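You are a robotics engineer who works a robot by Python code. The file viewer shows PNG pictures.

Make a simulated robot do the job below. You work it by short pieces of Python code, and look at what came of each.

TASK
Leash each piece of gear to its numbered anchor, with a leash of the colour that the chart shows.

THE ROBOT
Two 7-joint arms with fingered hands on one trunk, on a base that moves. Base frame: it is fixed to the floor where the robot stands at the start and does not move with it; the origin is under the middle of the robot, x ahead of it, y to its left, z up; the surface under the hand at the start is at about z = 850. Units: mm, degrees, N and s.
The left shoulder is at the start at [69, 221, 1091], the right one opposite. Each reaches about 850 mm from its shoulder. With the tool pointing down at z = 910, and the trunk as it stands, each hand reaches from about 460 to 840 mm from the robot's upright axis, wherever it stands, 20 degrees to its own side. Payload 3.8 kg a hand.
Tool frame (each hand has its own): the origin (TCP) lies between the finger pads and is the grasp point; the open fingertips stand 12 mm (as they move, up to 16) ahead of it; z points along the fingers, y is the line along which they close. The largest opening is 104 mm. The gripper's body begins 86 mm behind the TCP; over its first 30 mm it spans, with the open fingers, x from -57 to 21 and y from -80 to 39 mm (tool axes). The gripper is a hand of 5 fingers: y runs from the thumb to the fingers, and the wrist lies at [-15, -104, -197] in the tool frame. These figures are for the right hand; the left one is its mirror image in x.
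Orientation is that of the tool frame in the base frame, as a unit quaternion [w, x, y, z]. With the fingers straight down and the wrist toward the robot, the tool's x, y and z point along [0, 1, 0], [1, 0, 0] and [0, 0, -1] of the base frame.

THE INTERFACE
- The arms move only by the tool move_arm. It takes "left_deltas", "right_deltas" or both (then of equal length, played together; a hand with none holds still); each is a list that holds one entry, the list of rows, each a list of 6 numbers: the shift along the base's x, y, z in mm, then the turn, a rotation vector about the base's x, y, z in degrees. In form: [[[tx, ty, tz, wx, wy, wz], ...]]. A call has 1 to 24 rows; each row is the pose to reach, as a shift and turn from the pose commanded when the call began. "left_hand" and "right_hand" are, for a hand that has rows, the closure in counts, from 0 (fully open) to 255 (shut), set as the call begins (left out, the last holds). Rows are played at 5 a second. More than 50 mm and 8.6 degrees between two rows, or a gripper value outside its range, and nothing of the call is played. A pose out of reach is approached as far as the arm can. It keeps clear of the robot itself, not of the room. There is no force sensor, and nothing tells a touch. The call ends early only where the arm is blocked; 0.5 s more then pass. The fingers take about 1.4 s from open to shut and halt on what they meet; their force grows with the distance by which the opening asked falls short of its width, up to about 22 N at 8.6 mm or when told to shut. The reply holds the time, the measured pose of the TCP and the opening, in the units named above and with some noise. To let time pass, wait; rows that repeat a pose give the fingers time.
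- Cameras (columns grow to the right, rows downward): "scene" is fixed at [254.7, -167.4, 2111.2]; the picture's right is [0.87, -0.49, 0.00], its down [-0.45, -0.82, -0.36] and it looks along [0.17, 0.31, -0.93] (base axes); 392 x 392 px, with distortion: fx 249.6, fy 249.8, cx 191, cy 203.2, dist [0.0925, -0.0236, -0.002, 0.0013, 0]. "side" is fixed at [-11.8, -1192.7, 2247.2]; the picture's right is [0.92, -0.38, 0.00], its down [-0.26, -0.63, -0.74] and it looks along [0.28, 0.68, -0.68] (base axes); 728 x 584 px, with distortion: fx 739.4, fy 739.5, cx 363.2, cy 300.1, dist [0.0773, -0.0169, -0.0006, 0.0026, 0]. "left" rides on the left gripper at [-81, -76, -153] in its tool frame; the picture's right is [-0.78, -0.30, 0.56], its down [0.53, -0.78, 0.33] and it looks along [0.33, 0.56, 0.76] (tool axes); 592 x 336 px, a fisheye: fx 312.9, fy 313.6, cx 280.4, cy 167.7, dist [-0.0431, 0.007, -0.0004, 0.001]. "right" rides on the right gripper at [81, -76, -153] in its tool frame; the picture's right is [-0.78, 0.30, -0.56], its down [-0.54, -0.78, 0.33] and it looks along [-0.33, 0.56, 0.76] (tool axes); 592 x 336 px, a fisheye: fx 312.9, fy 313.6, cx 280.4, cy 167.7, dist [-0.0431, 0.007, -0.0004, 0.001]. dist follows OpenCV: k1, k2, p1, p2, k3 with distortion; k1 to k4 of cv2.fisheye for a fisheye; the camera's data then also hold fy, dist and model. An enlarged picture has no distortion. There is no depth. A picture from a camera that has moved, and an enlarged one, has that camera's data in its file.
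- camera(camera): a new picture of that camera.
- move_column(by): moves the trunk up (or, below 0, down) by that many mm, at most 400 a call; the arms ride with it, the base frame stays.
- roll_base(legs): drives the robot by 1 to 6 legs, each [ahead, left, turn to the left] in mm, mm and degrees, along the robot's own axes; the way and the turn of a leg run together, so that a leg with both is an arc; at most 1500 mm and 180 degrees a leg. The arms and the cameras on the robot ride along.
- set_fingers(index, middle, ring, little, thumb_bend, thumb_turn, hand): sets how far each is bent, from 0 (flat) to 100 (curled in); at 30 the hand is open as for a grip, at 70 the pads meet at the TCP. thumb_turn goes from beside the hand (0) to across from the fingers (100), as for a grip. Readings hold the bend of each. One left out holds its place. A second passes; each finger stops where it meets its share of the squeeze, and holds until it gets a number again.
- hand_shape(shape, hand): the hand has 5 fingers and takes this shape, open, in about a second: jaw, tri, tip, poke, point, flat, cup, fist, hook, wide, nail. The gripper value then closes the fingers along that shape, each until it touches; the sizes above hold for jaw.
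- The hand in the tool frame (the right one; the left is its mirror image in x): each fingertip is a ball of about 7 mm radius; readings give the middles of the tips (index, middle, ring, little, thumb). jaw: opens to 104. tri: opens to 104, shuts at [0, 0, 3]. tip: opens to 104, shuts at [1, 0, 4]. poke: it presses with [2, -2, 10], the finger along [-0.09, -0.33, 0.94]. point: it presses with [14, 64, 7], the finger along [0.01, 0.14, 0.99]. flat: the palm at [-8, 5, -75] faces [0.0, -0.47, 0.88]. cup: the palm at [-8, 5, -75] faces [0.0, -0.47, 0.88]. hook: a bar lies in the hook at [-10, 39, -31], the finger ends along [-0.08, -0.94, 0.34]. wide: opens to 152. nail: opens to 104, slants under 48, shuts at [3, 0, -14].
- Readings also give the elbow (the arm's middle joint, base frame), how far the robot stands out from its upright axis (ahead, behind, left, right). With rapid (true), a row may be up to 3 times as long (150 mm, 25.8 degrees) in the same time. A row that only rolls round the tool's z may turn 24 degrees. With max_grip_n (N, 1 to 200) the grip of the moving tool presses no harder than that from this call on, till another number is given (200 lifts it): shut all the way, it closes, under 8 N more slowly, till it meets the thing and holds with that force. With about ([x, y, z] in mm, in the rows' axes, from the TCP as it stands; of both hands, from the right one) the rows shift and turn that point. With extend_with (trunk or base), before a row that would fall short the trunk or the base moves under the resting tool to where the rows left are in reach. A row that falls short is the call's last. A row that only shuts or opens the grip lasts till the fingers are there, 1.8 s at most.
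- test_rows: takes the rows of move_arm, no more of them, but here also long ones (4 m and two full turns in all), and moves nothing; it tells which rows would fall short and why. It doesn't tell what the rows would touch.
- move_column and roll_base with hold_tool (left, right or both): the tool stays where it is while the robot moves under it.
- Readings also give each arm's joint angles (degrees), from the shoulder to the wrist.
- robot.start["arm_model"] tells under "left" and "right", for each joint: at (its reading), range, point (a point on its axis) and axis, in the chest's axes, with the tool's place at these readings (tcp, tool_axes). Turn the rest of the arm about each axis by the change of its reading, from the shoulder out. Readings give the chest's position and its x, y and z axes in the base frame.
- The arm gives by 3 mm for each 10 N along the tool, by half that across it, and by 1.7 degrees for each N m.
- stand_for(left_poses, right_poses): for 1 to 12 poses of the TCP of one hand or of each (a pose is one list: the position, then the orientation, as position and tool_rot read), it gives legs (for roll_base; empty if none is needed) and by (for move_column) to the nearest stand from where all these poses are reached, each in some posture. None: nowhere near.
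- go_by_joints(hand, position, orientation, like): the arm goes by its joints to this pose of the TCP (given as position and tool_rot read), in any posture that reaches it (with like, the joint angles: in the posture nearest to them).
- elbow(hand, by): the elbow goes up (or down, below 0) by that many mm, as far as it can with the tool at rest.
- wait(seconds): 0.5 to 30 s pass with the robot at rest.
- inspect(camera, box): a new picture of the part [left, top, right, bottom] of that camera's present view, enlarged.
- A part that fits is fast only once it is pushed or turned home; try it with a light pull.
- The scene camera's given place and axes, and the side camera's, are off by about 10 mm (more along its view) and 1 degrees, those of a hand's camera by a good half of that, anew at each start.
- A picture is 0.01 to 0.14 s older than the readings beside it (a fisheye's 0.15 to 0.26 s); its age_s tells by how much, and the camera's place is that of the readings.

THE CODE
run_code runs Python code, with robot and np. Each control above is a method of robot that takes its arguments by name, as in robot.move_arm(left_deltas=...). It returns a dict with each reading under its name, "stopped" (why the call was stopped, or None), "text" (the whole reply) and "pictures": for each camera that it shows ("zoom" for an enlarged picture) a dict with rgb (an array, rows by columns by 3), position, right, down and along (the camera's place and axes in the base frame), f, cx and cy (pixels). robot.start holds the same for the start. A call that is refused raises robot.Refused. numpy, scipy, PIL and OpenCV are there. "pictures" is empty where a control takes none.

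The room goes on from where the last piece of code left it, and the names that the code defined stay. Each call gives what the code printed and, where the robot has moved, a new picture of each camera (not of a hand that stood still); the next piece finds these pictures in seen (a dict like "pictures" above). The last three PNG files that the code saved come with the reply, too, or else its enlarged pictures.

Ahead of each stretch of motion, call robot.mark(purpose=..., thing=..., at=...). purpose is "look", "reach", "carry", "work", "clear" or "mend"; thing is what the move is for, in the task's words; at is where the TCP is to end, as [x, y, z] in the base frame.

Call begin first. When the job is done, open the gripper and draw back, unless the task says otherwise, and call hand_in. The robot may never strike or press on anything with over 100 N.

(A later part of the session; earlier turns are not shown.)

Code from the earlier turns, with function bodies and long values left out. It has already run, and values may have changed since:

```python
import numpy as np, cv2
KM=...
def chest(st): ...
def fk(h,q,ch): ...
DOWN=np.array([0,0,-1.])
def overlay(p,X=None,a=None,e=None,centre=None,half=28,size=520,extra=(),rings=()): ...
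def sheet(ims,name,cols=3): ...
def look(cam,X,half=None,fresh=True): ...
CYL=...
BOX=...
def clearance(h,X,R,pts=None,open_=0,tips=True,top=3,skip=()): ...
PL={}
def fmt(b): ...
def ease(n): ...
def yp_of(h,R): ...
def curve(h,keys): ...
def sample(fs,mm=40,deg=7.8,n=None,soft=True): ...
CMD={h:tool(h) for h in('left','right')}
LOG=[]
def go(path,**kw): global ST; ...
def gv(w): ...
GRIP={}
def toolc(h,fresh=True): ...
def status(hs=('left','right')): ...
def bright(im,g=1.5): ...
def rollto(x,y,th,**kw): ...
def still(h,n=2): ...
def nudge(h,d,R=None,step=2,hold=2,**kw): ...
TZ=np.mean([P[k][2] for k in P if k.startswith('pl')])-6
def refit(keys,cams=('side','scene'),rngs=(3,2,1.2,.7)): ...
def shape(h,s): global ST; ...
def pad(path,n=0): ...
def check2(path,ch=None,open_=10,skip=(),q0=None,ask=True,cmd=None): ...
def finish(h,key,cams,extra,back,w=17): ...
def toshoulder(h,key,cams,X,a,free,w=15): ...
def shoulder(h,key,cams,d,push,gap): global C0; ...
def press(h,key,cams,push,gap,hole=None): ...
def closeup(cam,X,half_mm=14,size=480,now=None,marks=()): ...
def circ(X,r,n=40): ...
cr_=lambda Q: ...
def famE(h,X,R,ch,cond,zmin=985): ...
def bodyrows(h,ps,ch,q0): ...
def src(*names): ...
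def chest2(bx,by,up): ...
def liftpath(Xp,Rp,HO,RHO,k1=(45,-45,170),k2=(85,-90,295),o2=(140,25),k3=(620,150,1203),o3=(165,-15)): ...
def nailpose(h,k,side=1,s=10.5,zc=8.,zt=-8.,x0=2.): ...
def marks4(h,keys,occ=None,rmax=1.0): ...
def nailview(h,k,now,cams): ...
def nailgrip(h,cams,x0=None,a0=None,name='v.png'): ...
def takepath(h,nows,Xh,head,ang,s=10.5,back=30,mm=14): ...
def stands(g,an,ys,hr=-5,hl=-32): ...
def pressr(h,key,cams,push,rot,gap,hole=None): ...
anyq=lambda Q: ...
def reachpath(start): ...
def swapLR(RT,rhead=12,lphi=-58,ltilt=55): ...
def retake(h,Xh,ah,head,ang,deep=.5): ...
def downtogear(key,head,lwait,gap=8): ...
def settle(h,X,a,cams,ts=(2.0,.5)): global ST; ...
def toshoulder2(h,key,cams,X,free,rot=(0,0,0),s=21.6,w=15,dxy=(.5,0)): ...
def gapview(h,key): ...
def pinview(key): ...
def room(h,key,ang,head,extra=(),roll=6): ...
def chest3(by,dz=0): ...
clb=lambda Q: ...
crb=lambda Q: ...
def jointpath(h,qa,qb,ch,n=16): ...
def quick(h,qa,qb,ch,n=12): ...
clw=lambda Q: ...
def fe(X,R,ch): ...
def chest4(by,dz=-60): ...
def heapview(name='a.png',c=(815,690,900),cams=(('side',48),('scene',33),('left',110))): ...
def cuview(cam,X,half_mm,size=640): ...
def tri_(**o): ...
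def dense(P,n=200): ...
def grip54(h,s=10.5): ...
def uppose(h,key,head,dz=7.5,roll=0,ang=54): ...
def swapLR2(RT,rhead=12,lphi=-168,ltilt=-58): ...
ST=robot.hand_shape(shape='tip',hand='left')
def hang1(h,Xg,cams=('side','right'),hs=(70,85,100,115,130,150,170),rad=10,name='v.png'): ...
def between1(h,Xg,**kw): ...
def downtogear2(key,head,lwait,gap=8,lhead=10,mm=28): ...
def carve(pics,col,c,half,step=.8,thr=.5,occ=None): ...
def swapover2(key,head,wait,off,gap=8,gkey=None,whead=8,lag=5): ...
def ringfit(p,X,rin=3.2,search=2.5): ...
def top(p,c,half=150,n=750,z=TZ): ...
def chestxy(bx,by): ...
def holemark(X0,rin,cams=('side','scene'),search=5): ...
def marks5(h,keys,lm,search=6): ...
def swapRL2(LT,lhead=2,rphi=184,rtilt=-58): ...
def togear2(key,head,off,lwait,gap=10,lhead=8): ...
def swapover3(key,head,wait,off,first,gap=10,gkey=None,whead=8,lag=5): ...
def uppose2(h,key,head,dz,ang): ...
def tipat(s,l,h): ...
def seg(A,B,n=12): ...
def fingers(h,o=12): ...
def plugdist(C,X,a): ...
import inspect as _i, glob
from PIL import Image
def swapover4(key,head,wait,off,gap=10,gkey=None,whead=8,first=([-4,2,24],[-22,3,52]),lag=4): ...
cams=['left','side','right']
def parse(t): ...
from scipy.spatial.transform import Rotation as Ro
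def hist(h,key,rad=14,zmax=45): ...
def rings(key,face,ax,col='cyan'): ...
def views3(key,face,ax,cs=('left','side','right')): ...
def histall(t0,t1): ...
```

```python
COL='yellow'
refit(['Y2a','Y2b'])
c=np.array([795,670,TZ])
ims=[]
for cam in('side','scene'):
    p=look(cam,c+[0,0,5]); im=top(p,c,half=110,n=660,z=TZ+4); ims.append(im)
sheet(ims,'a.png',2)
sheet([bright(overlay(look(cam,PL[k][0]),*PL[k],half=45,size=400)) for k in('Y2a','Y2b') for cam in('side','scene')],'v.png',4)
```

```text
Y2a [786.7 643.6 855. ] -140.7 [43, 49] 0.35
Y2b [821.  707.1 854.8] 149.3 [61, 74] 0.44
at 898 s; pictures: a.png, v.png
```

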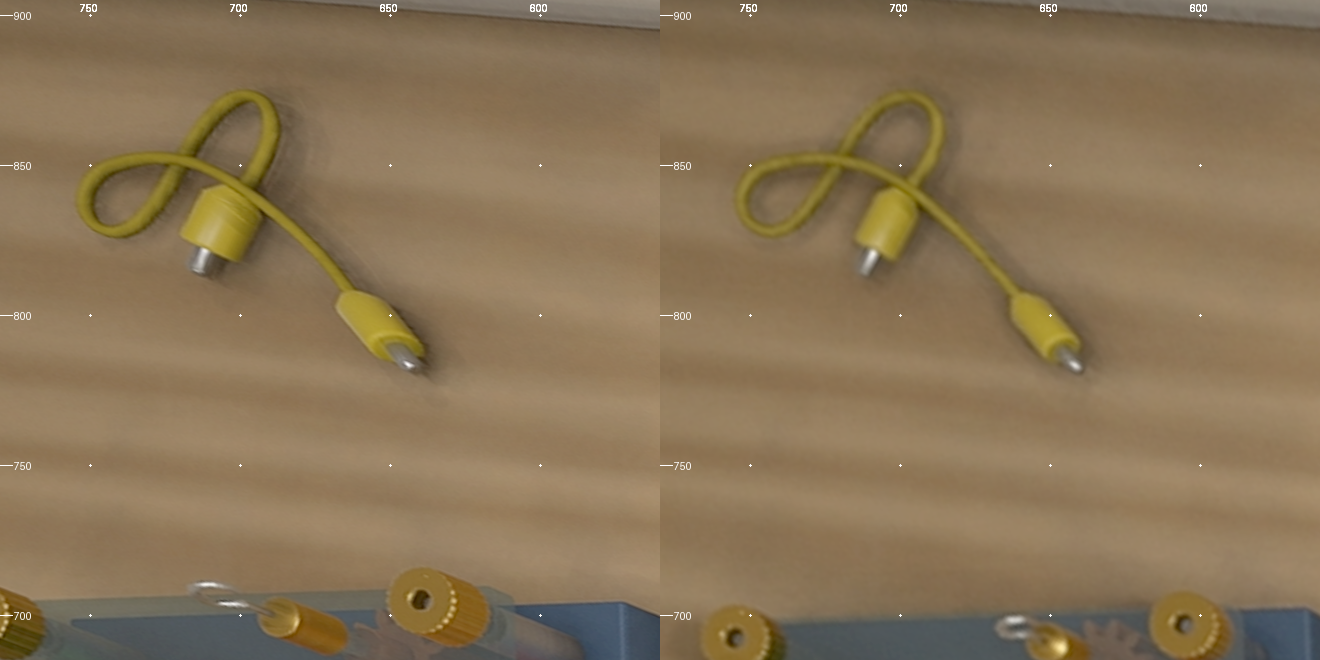

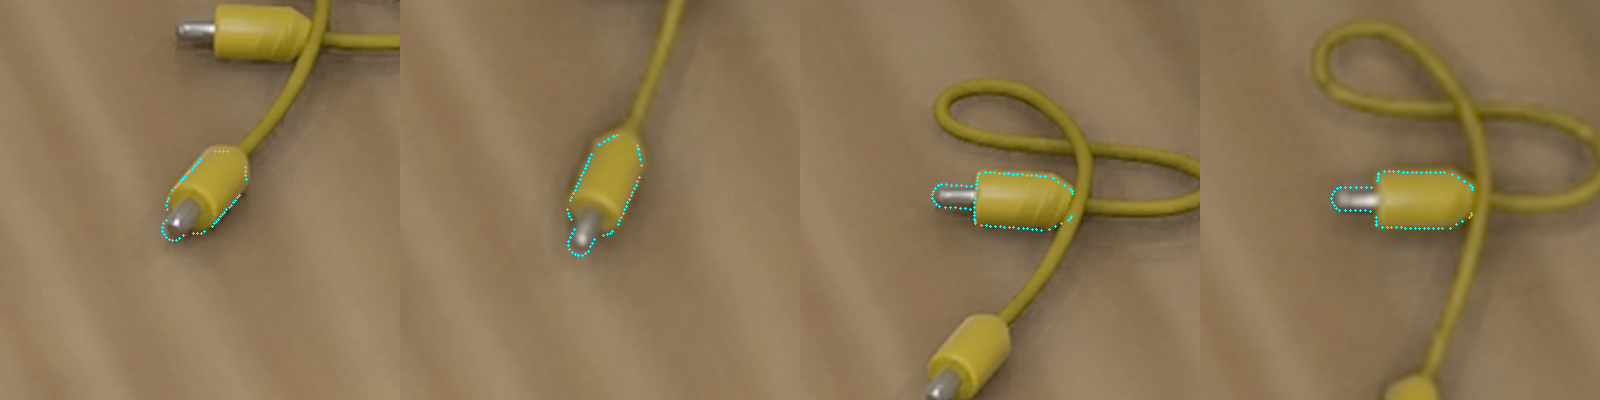

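```python
X,a=PL['Y2a']; PL['Y2a']=(X-2.2*a,a)
refit(['Y2a']); refit(['Y2a'])
sheet([bright(overlay(look(cam,PL[k][0]),*PL[k],half=28,size=500)) for k in('Y2a',) for cam in('side','scene')],'v.png',4)
histall(603,650)
print(CYL.keys()); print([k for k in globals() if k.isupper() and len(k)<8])
```

```text
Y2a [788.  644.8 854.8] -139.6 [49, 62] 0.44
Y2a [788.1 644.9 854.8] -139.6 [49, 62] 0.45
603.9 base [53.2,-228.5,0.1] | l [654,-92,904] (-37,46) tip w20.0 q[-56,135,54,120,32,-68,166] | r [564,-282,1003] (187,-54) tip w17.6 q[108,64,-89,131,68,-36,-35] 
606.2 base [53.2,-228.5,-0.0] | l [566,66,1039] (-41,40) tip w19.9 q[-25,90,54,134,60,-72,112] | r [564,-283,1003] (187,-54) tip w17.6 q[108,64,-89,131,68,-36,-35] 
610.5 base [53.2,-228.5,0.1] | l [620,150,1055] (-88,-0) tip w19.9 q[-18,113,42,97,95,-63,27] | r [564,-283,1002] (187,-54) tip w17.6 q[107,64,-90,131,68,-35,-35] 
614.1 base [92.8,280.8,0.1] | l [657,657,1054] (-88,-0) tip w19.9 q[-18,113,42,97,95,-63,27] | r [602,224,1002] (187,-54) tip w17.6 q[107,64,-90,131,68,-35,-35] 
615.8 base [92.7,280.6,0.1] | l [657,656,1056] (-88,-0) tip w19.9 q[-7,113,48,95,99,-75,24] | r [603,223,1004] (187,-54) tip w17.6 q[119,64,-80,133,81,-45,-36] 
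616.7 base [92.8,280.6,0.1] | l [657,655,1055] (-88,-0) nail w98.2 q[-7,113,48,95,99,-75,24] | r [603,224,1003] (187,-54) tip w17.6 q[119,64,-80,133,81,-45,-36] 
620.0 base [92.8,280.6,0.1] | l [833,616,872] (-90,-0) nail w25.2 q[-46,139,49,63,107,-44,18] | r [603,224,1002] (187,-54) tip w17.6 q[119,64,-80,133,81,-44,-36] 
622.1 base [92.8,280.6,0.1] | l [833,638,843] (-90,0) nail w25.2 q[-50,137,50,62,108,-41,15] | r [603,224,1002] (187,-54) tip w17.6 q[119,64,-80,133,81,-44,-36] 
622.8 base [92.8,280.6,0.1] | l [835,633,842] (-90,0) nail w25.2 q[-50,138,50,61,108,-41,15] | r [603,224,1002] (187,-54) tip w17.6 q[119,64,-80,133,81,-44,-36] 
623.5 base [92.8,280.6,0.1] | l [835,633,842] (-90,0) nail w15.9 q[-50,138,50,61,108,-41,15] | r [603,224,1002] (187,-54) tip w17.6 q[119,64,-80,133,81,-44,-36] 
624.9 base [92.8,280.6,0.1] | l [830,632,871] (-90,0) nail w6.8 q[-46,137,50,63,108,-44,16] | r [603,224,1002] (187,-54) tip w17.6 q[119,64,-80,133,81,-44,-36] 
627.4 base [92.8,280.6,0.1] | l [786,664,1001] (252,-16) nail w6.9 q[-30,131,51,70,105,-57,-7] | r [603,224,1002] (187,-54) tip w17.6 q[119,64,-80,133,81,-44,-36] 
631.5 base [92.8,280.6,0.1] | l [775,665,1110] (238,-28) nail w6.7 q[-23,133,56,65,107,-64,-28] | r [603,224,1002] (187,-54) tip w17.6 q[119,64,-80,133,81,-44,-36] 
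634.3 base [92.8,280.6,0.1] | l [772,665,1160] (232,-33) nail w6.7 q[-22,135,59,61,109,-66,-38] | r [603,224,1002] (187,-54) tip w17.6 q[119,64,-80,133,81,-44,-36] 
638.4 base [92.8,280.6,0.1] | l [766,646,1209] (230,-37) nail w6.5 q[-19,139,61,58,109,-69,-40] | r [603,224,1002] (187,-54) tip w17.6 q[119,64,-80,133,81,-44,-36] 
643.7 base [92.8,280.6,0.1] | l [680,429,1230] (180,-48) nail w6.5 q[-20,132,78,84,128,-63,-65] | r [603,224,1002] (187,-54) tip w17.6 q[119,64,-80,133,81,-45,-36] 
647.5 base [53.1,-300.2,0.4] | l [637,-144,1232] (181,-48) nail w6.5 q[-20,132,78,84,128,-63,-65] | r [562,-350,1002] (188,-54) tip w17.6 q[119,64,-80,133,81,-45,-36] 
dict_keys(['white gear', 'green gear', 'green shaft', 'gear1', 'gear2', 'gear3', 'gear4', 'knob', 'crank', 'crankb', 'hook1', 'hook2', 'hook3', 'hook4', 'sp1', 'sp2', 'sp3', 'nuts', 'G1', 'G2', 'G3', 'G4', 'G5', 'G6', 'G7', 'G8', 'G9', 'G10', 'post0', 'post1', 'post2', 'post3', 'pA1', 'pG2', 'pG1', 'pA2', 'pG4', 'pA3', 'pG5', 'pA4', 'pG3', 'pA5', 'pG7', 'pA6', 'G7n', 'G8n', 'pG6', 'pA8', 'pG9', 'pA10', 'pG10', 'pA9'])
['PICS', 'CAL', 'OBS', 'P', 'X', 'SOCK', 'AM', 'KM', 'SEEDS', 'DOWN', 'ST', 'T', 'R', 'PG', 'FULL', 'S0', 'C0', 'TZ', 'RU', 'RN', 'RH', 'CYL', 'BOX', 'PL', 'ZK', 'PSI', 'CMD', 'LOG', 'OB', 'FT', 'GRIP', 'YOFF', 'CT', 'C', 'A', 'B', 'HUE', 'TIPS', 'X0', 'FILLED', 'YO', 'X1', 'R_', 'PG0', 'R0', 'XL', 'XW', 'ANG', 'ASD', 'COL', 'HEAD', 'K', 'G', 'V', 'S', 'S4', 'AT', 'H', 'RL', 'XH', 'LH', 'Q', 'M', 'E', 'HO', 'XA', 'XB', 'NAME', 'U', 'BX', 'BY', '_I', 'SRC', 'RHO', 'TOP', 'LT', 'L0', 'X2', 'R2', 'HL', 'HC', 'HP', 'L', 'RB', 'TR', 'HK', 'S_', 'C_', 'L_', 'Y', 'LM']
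at 898 s; pictures: v.png
```

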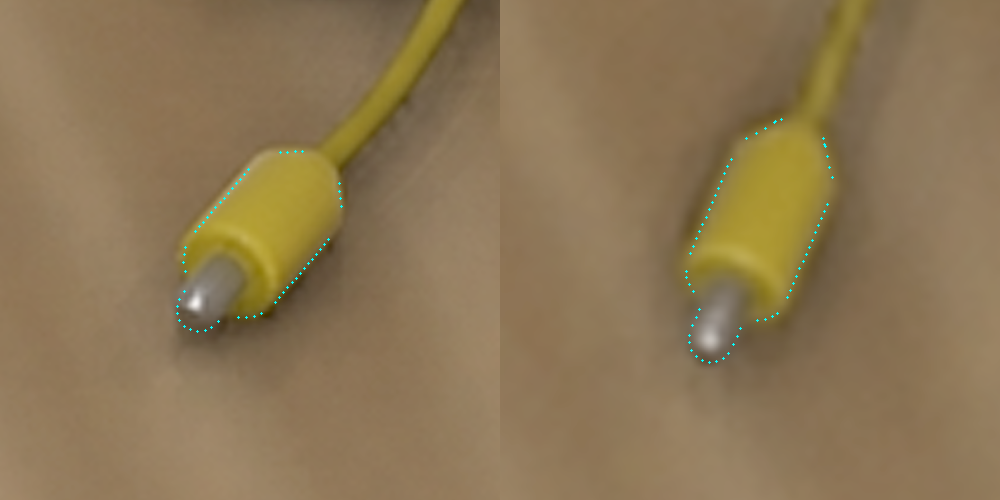

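```python
Xp,Rp=nailpose('left','Y2a',1,zc=7.5,zt=-14.6,x0=2.8,s=9.5); print(Xp,yp_of('left',Rp))
ch0=chest(ST); b0=np.array(ST['robot x, y, heading']); print(b0,ch0[0])
def chat(bx,by): return (ch0[0]+[bx-b0[0],by-b0[1],0],ch0[1])
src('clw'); print(KM['left']['rng'].round(0).tolist()); print(BOX)
for by in(240,270,300,330,360,390):
    bx=71+.072*by; ch=chat(bx,by)
    print(by,round(bx),fe(Xp,Rp,ch),fe(Xp+[0,0,30],Rp,ch))
print(clearance('left',Xp,Rp,open_=10,tips=False,top=4))
```

```text
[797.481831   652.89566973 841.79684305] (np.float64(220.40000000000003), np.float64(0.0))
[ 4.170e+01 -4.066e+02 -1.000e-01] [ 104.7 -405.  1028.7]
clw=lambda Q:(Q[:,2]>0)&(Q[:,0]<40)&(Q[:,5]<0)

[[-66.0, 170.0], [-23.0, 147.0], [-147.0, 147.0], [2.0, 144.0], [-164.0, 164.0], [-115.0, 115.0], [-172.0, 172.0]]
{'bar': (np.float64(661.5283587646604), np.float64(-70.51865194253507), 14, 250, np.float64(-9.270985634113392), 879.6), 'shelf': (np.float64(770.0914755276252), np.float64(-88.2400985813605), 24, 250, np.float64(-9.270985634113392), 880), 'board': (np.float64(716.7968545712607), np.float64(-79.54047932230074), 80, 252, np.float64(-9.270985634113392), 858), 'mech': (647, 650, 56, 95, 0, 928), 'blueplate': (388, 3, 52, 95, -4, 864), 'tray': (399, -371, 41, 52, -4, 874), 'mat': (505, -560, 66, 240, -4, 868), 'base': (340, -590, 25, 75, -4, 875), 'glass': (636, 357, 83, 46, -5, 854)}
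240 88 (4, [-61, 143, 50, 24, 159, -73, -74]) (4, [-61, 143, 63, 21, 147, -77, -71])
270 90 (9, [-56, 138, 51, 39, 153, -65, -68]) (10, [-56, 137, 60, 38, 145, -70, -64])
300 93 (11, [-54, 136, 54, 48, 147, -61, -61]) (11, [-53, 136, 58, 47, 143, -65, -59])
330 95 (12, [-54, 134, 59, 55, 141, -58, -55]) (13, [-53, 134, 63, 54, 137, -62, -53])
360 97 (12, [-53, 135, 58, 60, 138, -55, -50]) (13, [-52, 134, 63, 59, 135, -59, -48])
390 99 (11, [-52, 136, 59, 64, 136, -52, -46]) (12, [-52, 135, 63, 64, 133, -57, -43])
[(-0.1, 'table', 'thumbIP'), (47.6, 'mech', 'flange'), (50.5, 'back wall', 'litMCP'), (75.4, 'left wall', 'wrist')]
at 898 s; pictures: none, as the robot has not moved
```

```python
L0,RL0=CMD['left']; print(yp_of('left',RL0))
end=np.array([b0[0]+575,b0[1]+335,1045])
f=curve('left',[(0,L0,RL0,-31),(.07,L0+[-4,2,16],RL0),(.17,L0+[-14,12,52],RL0),(.42,np.array([585,-150,1025]),(-45,34)),(.7,np.array([592,-90,1050]),(-92,12)),(1,end,(-139.6,0))])
path=sample({'left':f},mm=36); path=pad(path,1)
qe=check2(path,open_=4,skip=('pA9',))
print([round(clearance('left',X,R,open_=4,tips=False,top=1,skip=('pA9',))[0][0]) for X,R in path['left']])
# the roll and the way down
bx,by=95,330; d=np.array([bx-b0[0],by-b0[1],0]); ch1=chat(bx,by)
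for h,(X,R),q in(('left',path['left'][-1],qe['left']),('right',CMD['right'],ST['right_joint angles'])):
    print(h,min((clearance(h,X+d*t,R,fk(h,q,chat(b0[0]+d[0]*t,b0[1]+d[1]*t))[2],open_=10,top=1)[0],round(t,2)) for t in np.linspace(0,1,41)))
E1=(end+d,path['left'][-1][1])
p2=sample({'left':curve('left',[(0,*E1,-140),(.55,Xp+[-25,0,120],Rp),(1,Xp+[0,0,30],Rp)])},mm=34)
check2(p2,ch=ch1,q0={'left':qe['left'],'right':ST['right_joint angles']},ask=False,cmd={'left':E1,'right':(CMD['right'][0]+d,CMD['right'][1])})
```

```text
(np.float64(-30.968741672328008), np.float64(46.46028928002576))
left 20 rows; margin 9 at 2 err 0.0 step 17 end q [-28, 116, 68, 79, 126, -80, -33] elbow [260.0, 66.0, 1116.0] clear ((27.3, 'pA8', 'midPIP'), 0) body 101
between arms ((105.9, 'cam', 'litMCP'), 0)
robot: every row is in reach
[27, 60, 91, 120, 141, 147, 151, 154, 157, 160, 161, 162, 161, 161, 160, 159, 158, 156, 155, 155]
left ((39.4, 'left wall', 'elbow'), np.float64(1.0))
right ((79.0, 'post2', 'elbow'), np.float64(1.0))
left 8 rows; margin 12 at 7 err 0.0 step 6 end q [-54, 134, 64, 54, 136, -62, -52] elbow [412.0, 743.0, 1075.0] clear ((29.9, 'table', 'thumbIP'), 7) body 236
between arms ((298.7, 'indexPIP', 'ringPIP'), 0)
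at 898 s; pictures: scene, side
```

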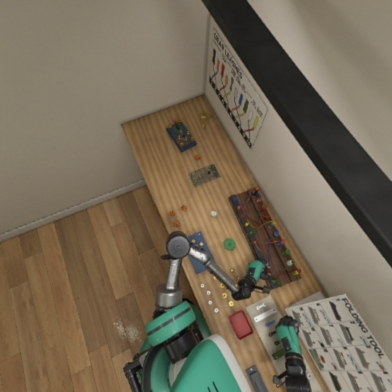

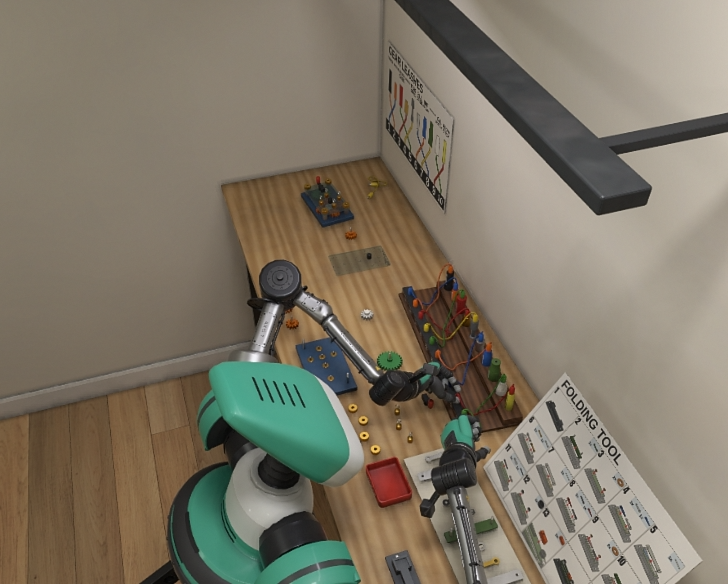

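```python
robot.mark(purpose='clear',thing='red leash plug',at=end.round(1).tolist())
go(path); status(); print(ST['stands out'] if 'stands out' in ST else [k for k in ST if 'stand' in k])
r=robot.inspect(camera='side',box=[400,290,560,440]); bright(Image.fromarray(r['pictures']['zoom']['rgb'])).save('a.png')
```

```text
left cmd [ 616.7  -71.6 1045. ] read off [ 5.7 -0.2  1.3] [ 0.   0.3 -0.6] cam off [4.  1.7 0.3] [ 0.2  0.2 -0.7] w 17.8 q [-25, 118, 62, 78, 129, -79, -35] elbow [258, 61, 1130]
right cmd [ 565. -435.  990.] read off [5.9 0.9 4.1] [-0.5 -0.  -0.9] cam off [5.7 1.5 5.7] [-0.3  0.  -0.7] w 19.5 q [111, 57, -74, 130, 74, -48, -33] elbow [324, -856, 1040]
[636.0, 389.0, 532.0, 515.0]
at 902 s; pictures: scene, left, side, a.png
```

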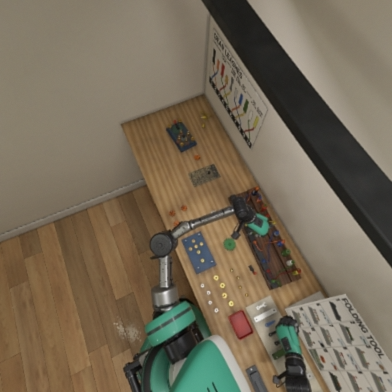

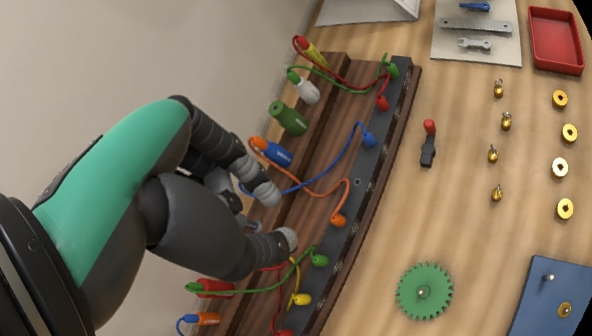

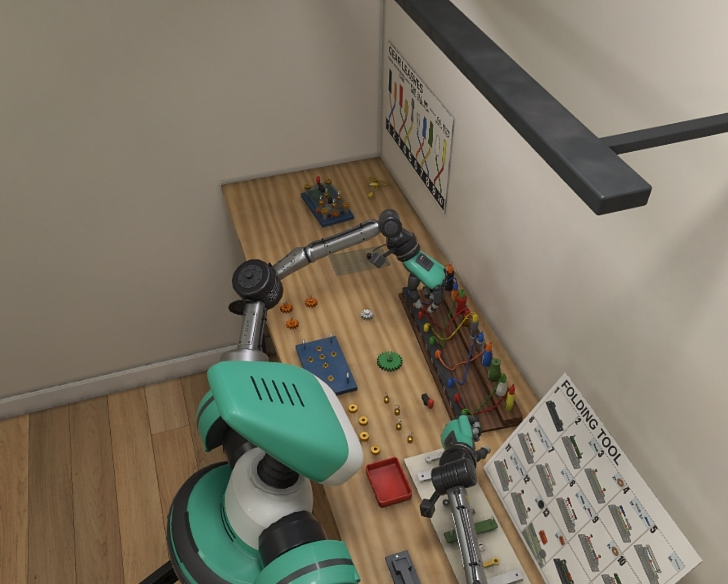

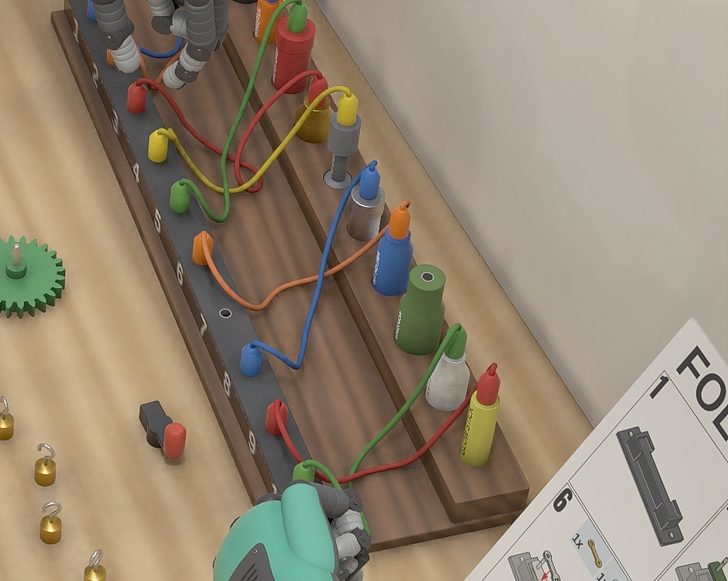

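```python
robot.mark(purpose='reach',thing='yellow leash plug',at=Xp.round(1).tolist())
rollto(94,318,0)
shape('left','nail'); status()
now=marks4('left',['Y2a','Y2b'])
p2=sample({'left':curve('left',[(0,*CMD['left'],-140),(.55,Xp+[-25,0,120],Rp),(1,Xp+[0,0,30],Rp)])},mm=34)
check2(p2)
```

```text
base [101.6, 312.5, -0.6] stopped None
left cmd [ 679.5  642.5 1045. ] read off [ 1.6 -2.4  0.4] [ 0.1  0.3 -0.5] cam off [ 0.9 -0.6 -0.2] [ 0.3  0.1 -0.4] w 90.8 q [-25, 118, 62, 78, 129, -79, -35] elbow [322, 776, 1129]
right cmd [624.6 279.5 990. ] read off [ 2.1 -2.1  4.3] [-0.5 -0.1 -0.8] cam off [ 2.4 -1.5  5.1] [-0.4  0.  -0.7] w 19.5 q [111, 57, -74, 130, 74, -48, -33] elbow [379, -141, 1038]
left located: off command [ 1.5 -0.7  0.3] [ 0.29  0.16 -0.41] | camera place moved by [ 0.59 -0.18  0.45  0.04  0.01  0.03] | marks 1 [0.11]
left 8 rows; margin 13 at 7 err 0.0 step 6 end q [-53, 132, 61, 53, 139, -63, -56] elbow [412.0, 727.0, 1079.0] clear ((29.9, 'table', 'thumbIP'), 7) body 239
between arms ((302.1, 'indexPIP', 'ringPIP'), 0)
robot: every row is in reach
at 910 s; pictures: scene, right, left, side, 6904_zoom.png, 6906_zoom.png
```

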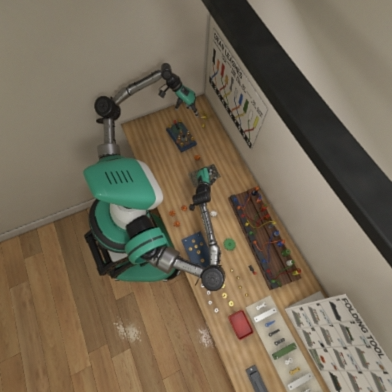

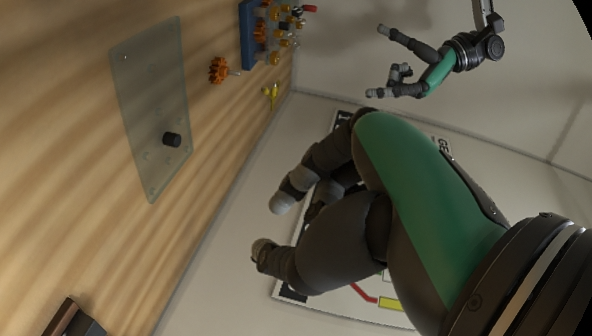

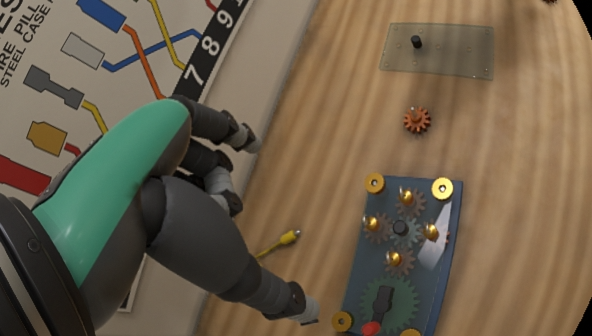

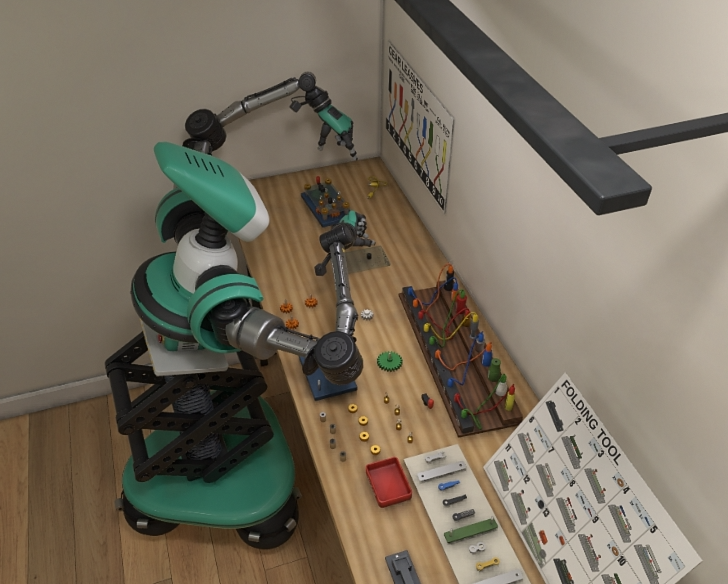

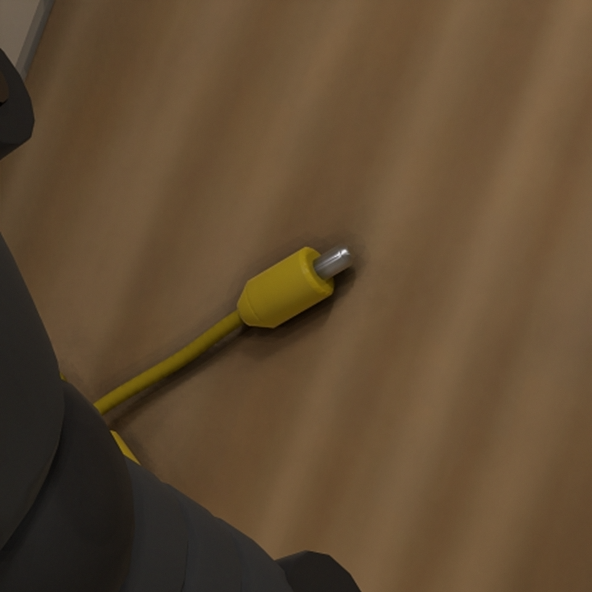

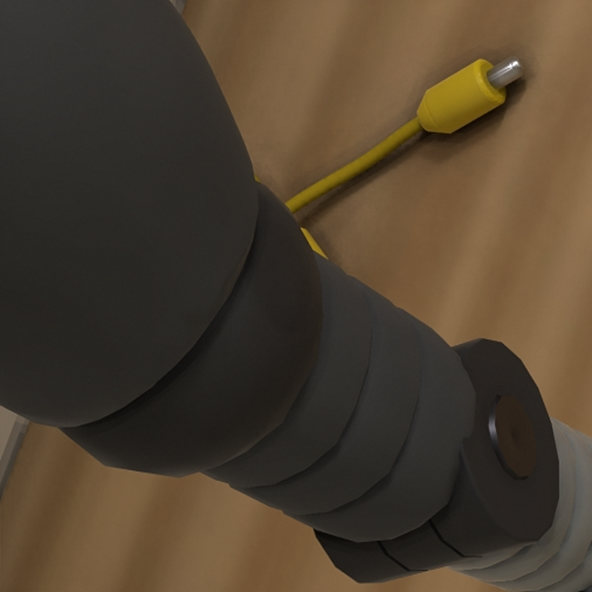

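```python
off=now[0]-CMD['left'][0]
p2=sample({'left':curve('left',[(0,*CMD['left'],-140),(.55,Xp+[-25,0,120],Rp),(1,Xp+[0,0,28]-off,Rp)])},mm=34)
go(pad(p2,2),left_hand=gv(24),max_grip_n=6); status(('left',))
now=marks4('left',['Y2a','Y2b']); nows={'left':now}
nailview('left','Y2a',now,['left','side','scene'])
```

```text
left cmd [796.  653.6 869.5] read off [ 1.5 -1.3 -0.4] [ 0.   0.6 -0.5] cam off [ 1.5  0.7 -1.9] [ 0.1  0.4 -0.5] w 24.6 q [-54, 133, 63, 52, 138, -64, -56] elbow [416, 724, 1077]
left located: off command [ 1.9  1.3 -1.1] [ 0.1   0.45 -0.51] | camera place moved by [ 0.4   0.6   0.8  -0.03  0.1  -0.01] | marks 1 [0.22]
[[-1.1, 19.4, -13.9], [-1.9, -19.3, -15.0]] 24.6 height [33.3 34.7] along [12.7 12.2] across [-18.3  20.4]
at 914 s; pictures: scene, left, side, v.png
```

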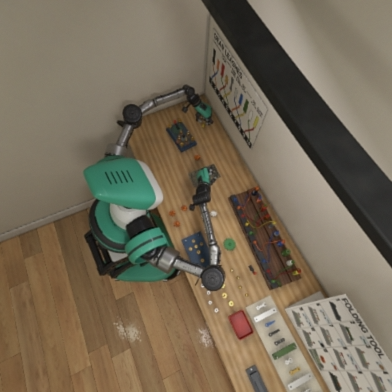

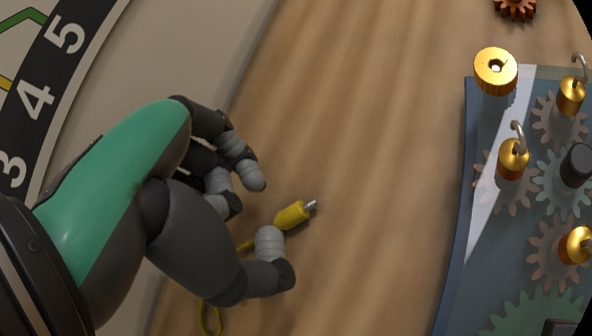

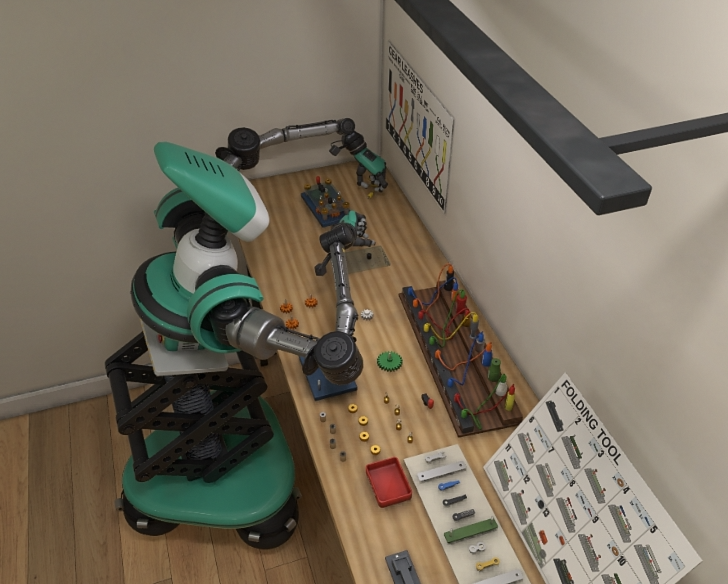

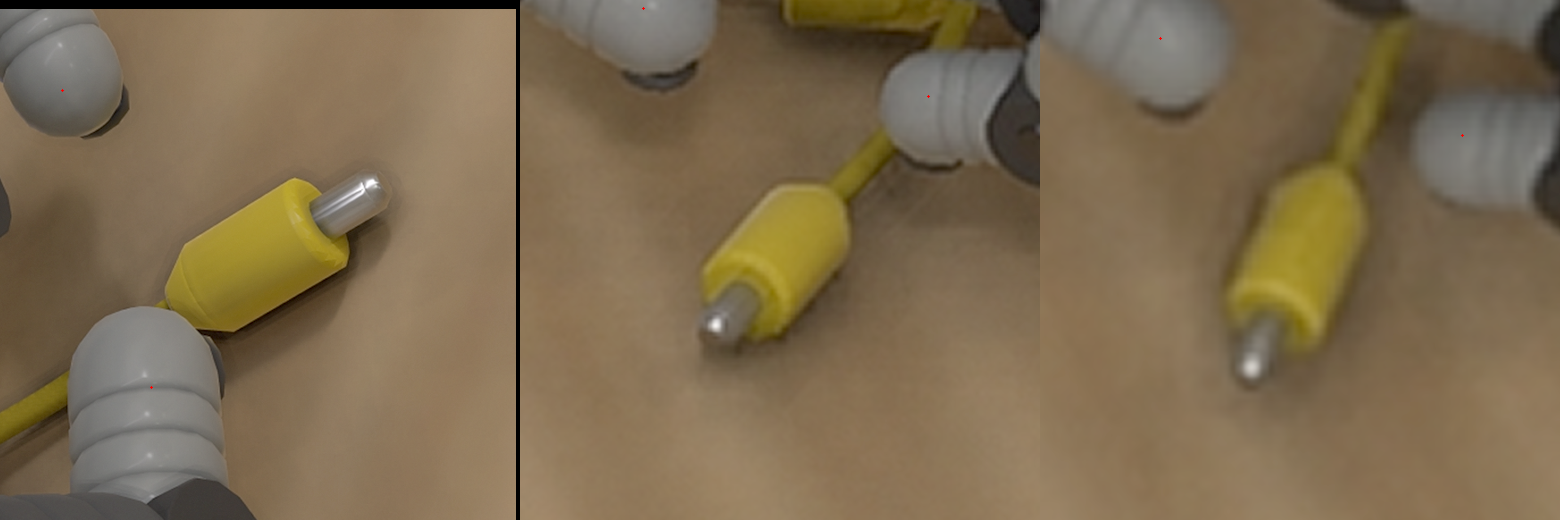

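```python
print(ST['left_fingertips'])
X,a=PL['Y2a']; d=1.6*a-1.05*np.cross(a,[0,0,1])+[0,0,-26.0]; c=CMD['left']
ps=[(c[0]+d*np.array([min(1,t*1.6),min(1,t*1.6),t]),c[1]) for t in ease(6)]
go({'left':ps+[ps[-1]]*2}); status(('left',))
now=marks4('left',['Y2a']); nows={'left':now}
nailview('left','Y2a',now,['left','side','scene'])
```

```text
[[-1.1, 19.4, -13.9], [8.8, -4.8, -47.3], [25.4, -6.8, -55.5], [35.8, -7.9, -61.9], [-1.9, -19.3, -15.0]]
left cmd [795.4 651.7 843.5] read off [ 2.3 -1.1  0.3] [ 0.   0.6 -0.5] cam off [ 1.1 -0.6 -0.1] [ 0.1  0.5 -0.4] w 24.6 q [-56, 132, 63, 53, 138, -62, -56] elbow [417, 729, 1068]
left located: off command [2.3 0.6 0.4] [ 0.04  0.53 -0.48] | camera place moved by [ 1.18  1.22  0.53 -0.03  0.07 -0.03] | marks 1 [0.23]
[[-1.1, 19.4, -13.9], [-1.9, -19.3, -15.0]] 24.6 height [ 8.8 10.2] along [10.9 10.4] across [-20.1  18.6]
at 916 s; pictures: scene, left, side, v.png
```

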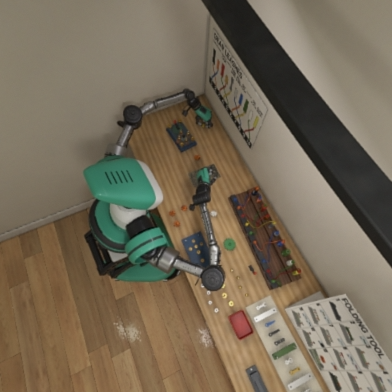

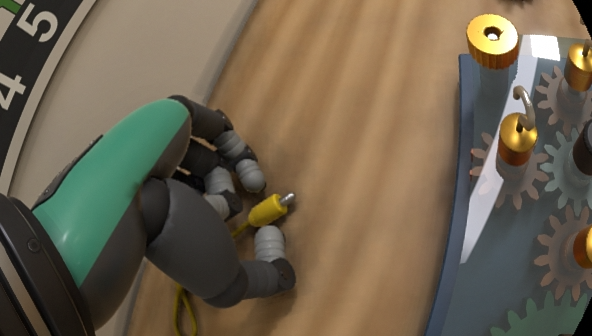

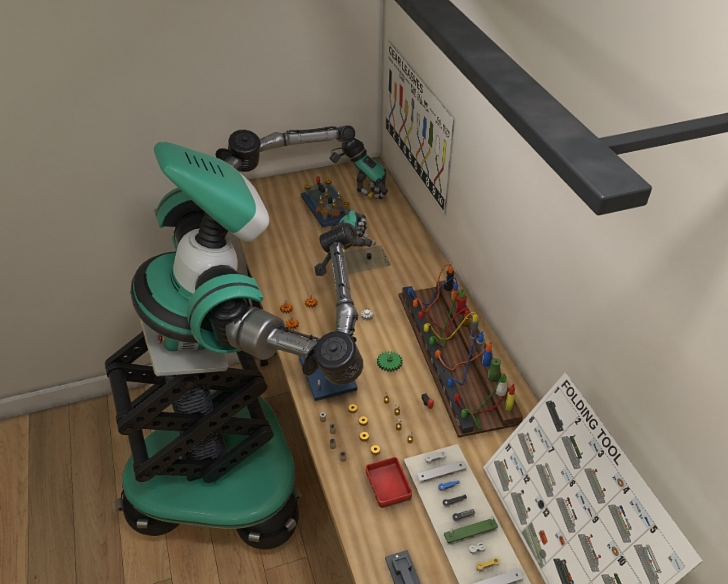

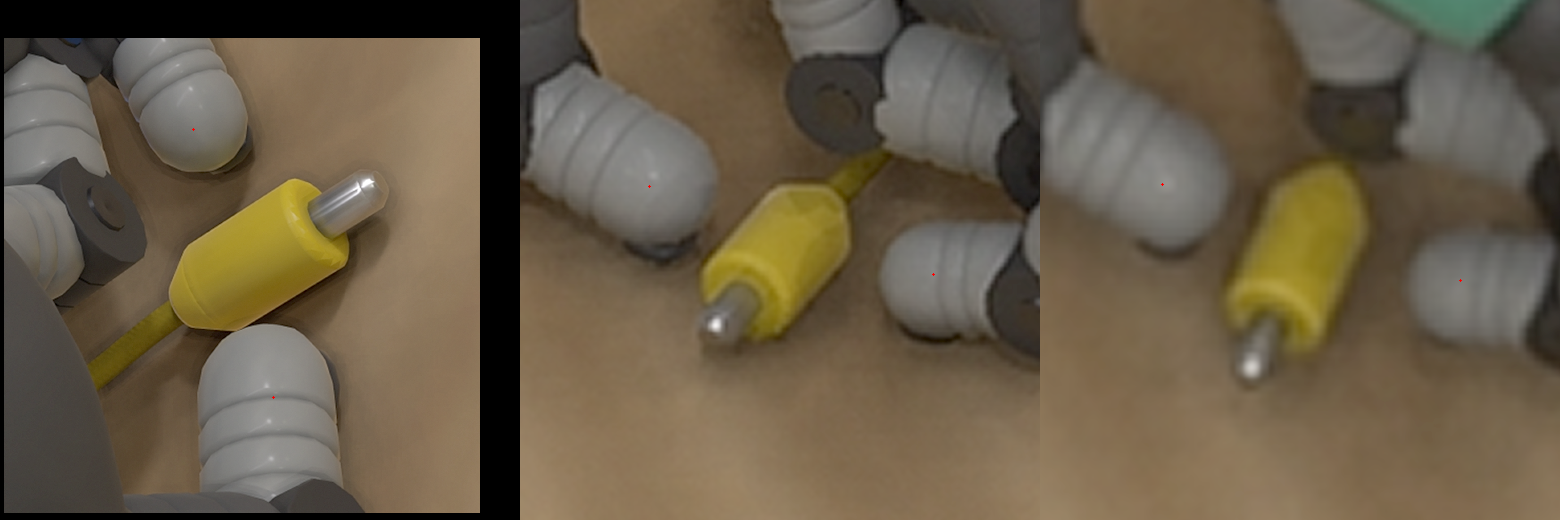

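```python
nudge('left',np.array([0,0,-1.6])+.4*np.cross(a,[0,0,1]),hold=1)
go({'left':still('left',1)},left_hand=255,max_grip_n=5.8); print(ST['left_fingertips'][::4],ST['left_grip_width'])
c=CMD['left']; go({'left':[(c[0]+[0,0,z],c[1]) for z in(0,0,0)]})
now=marks4('left',[]) if False else toolc('left'); nows={'left':now}
nailview('left','Y2a',now,['left','side','scene'])
```

```text
[[-4.0, 9.2, -13.9], [-2.2, -13.6, -14.9]] 6.9
[[-4.0, 9.2, -13.9], [-2.1, -12.2, -15.6]] 6.6 height [7.2 9. ] along [5.2 7.3] across [-7.6 13.8]
at 920 s; pictures: scene, left, side, v.png
```

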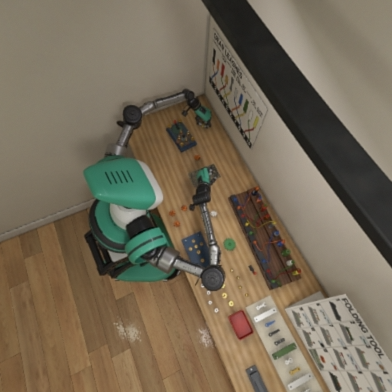

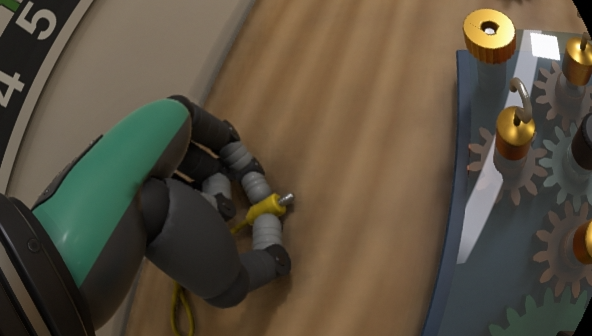

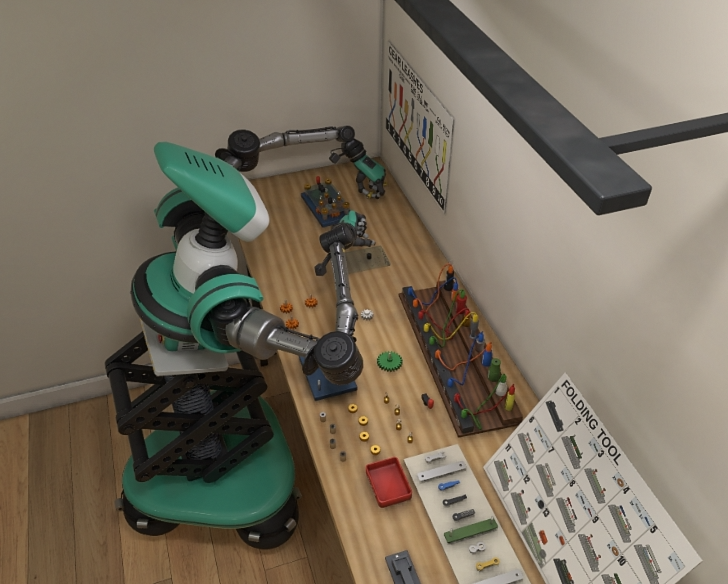

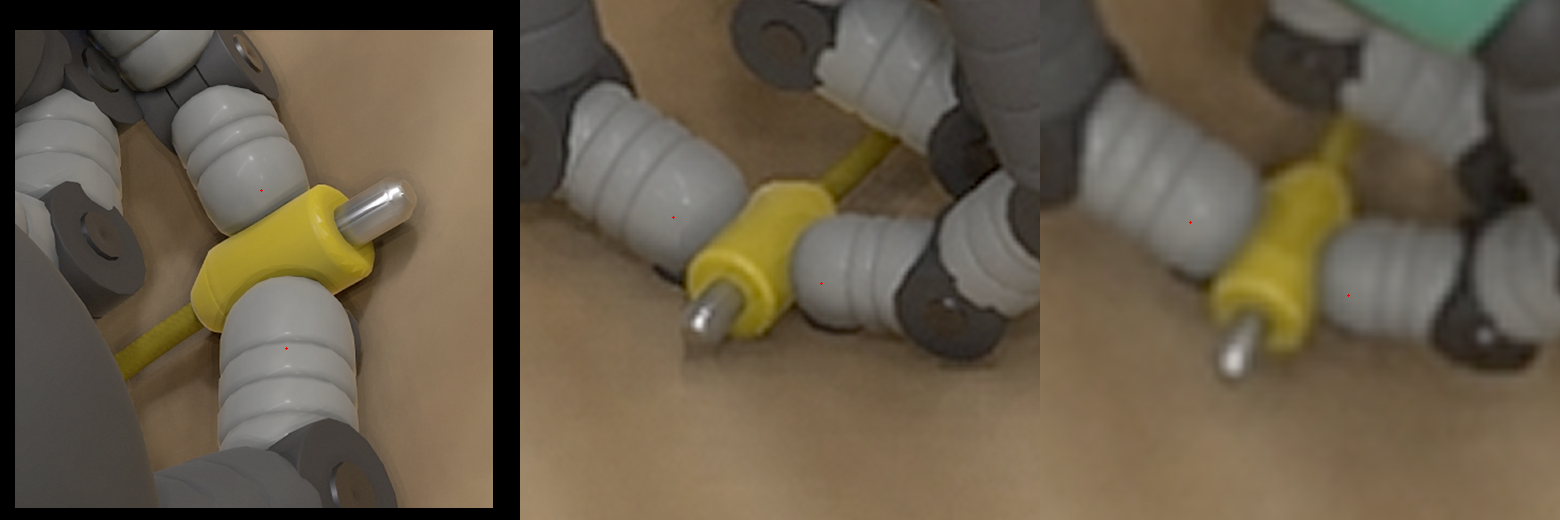

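```python
mid=np.array(ST['left_fingertips'])[[0,4]].mean(0); GRIP['left']=(mid+[0,.8,0]+9*np.array([-1.,0,0]),np.array([-1.,0,0]))
robot.mark(purpose='carry',thing='yellow leash',at=[680,460,1230])
c=CMD['left']; go({'left':[(c[0]+[0,0,z],c[1]) for z in(4,12,20,28,28)]})
X,a=nailgrip('left',['left','side','scene']); print(GRIP['left'],ST['left_grip_width'])
```

```text
nail grip: s 7.5 axis off the tips [-0.3  1.8  3.7] dir [-1.   -0.06 -0.06] [37, 31, 33] 0.69 apart 21.4
(array([-10.88587778,  -0.15329228, -11.47180628]), array([-0.9965906 , -0.05978802, -0.05685573])) 6.6
at 921 s; pictures: scene, left, side, v.png
```

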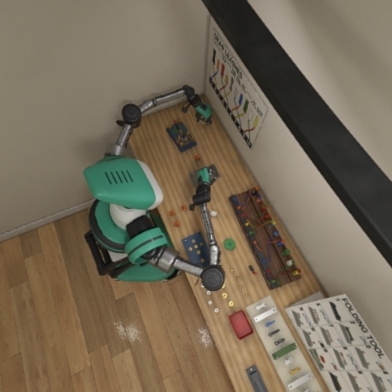

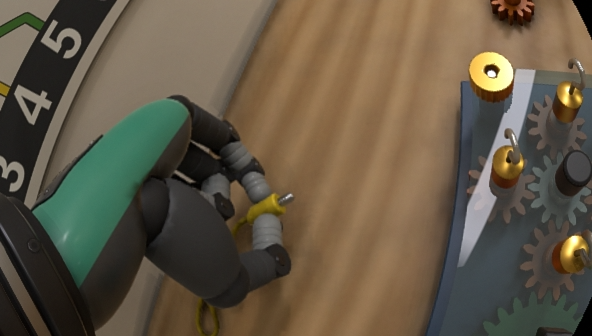

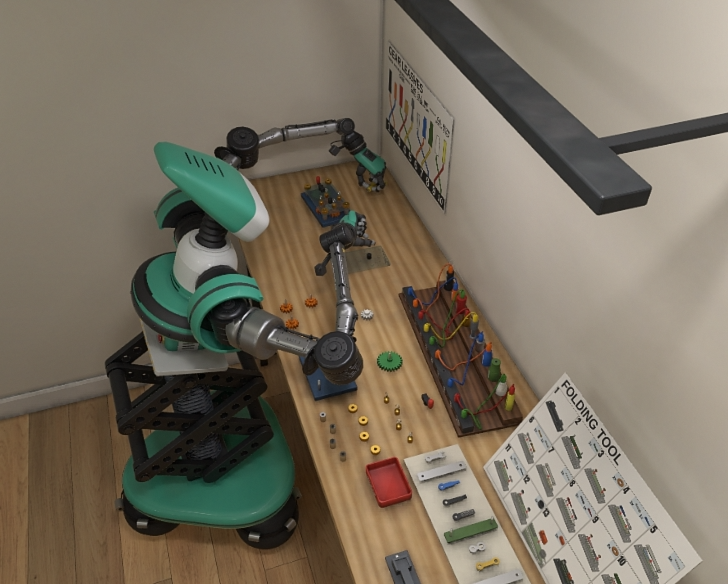

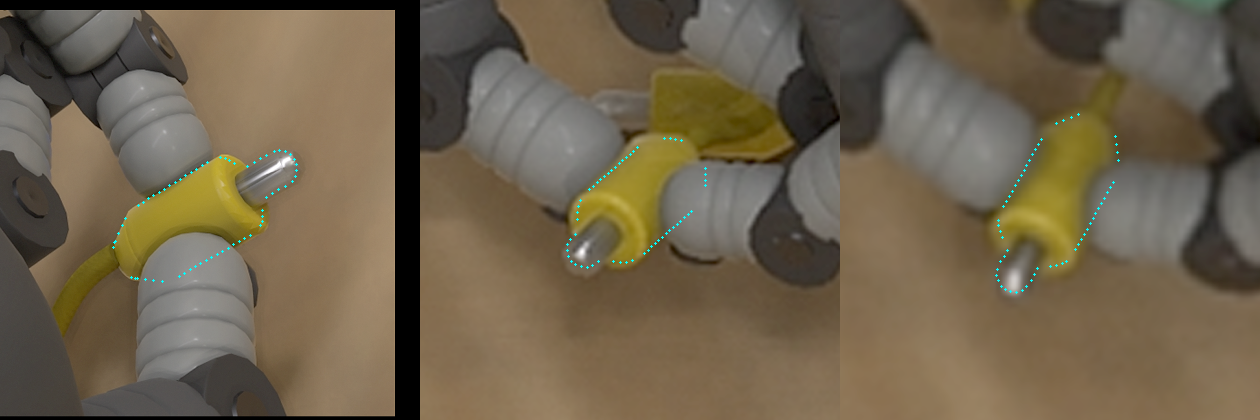

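```python
T,R=toolc('left'); c=T+R@mid
ims=[closeup(k,c,half_mm=24,size=600) for k in('right','side','left','scene')]
sheet([i for i in ims if i is not None],'a.png',2)
for t in LOG:
    d=parse(t)
    for h in('left','right'):
        if d.get(h+'_shape')=='nail' and d[h+'_grip_width']<9 and 860<d[h+'_position'][2]<900: print(d['time'],h,d[h+'_grip_width'],np.array(d[h+'_fingertips'])[[0,4]].tolist())
```

```text
434.7 right 6.6 [[4.3, 8.9, -14.2], [3.0, -13.5, -14.2]]
529.3 left 7.2 [[-3.8, 8.9, -13.6], [-2.0, -12.3, -15.2]]
624.9 left 6.8 [[-3.6, 8.7, -13.3], [-3.1, -12.3, -15.1]]
725.7 right 7.0 [[3.9, 8.8, -14.4], [3.2, -12.5, -14.3]]
823.2 left 7.4 [[-3.9, 9.1, -14.8], [-3.1, -13.5, -16.1]]
921.0 left 6.6 [[-4.0, 9.2, -13.9], [-2.1, -12.2, -15.6]]
at 921 s; pictures: a.png
```

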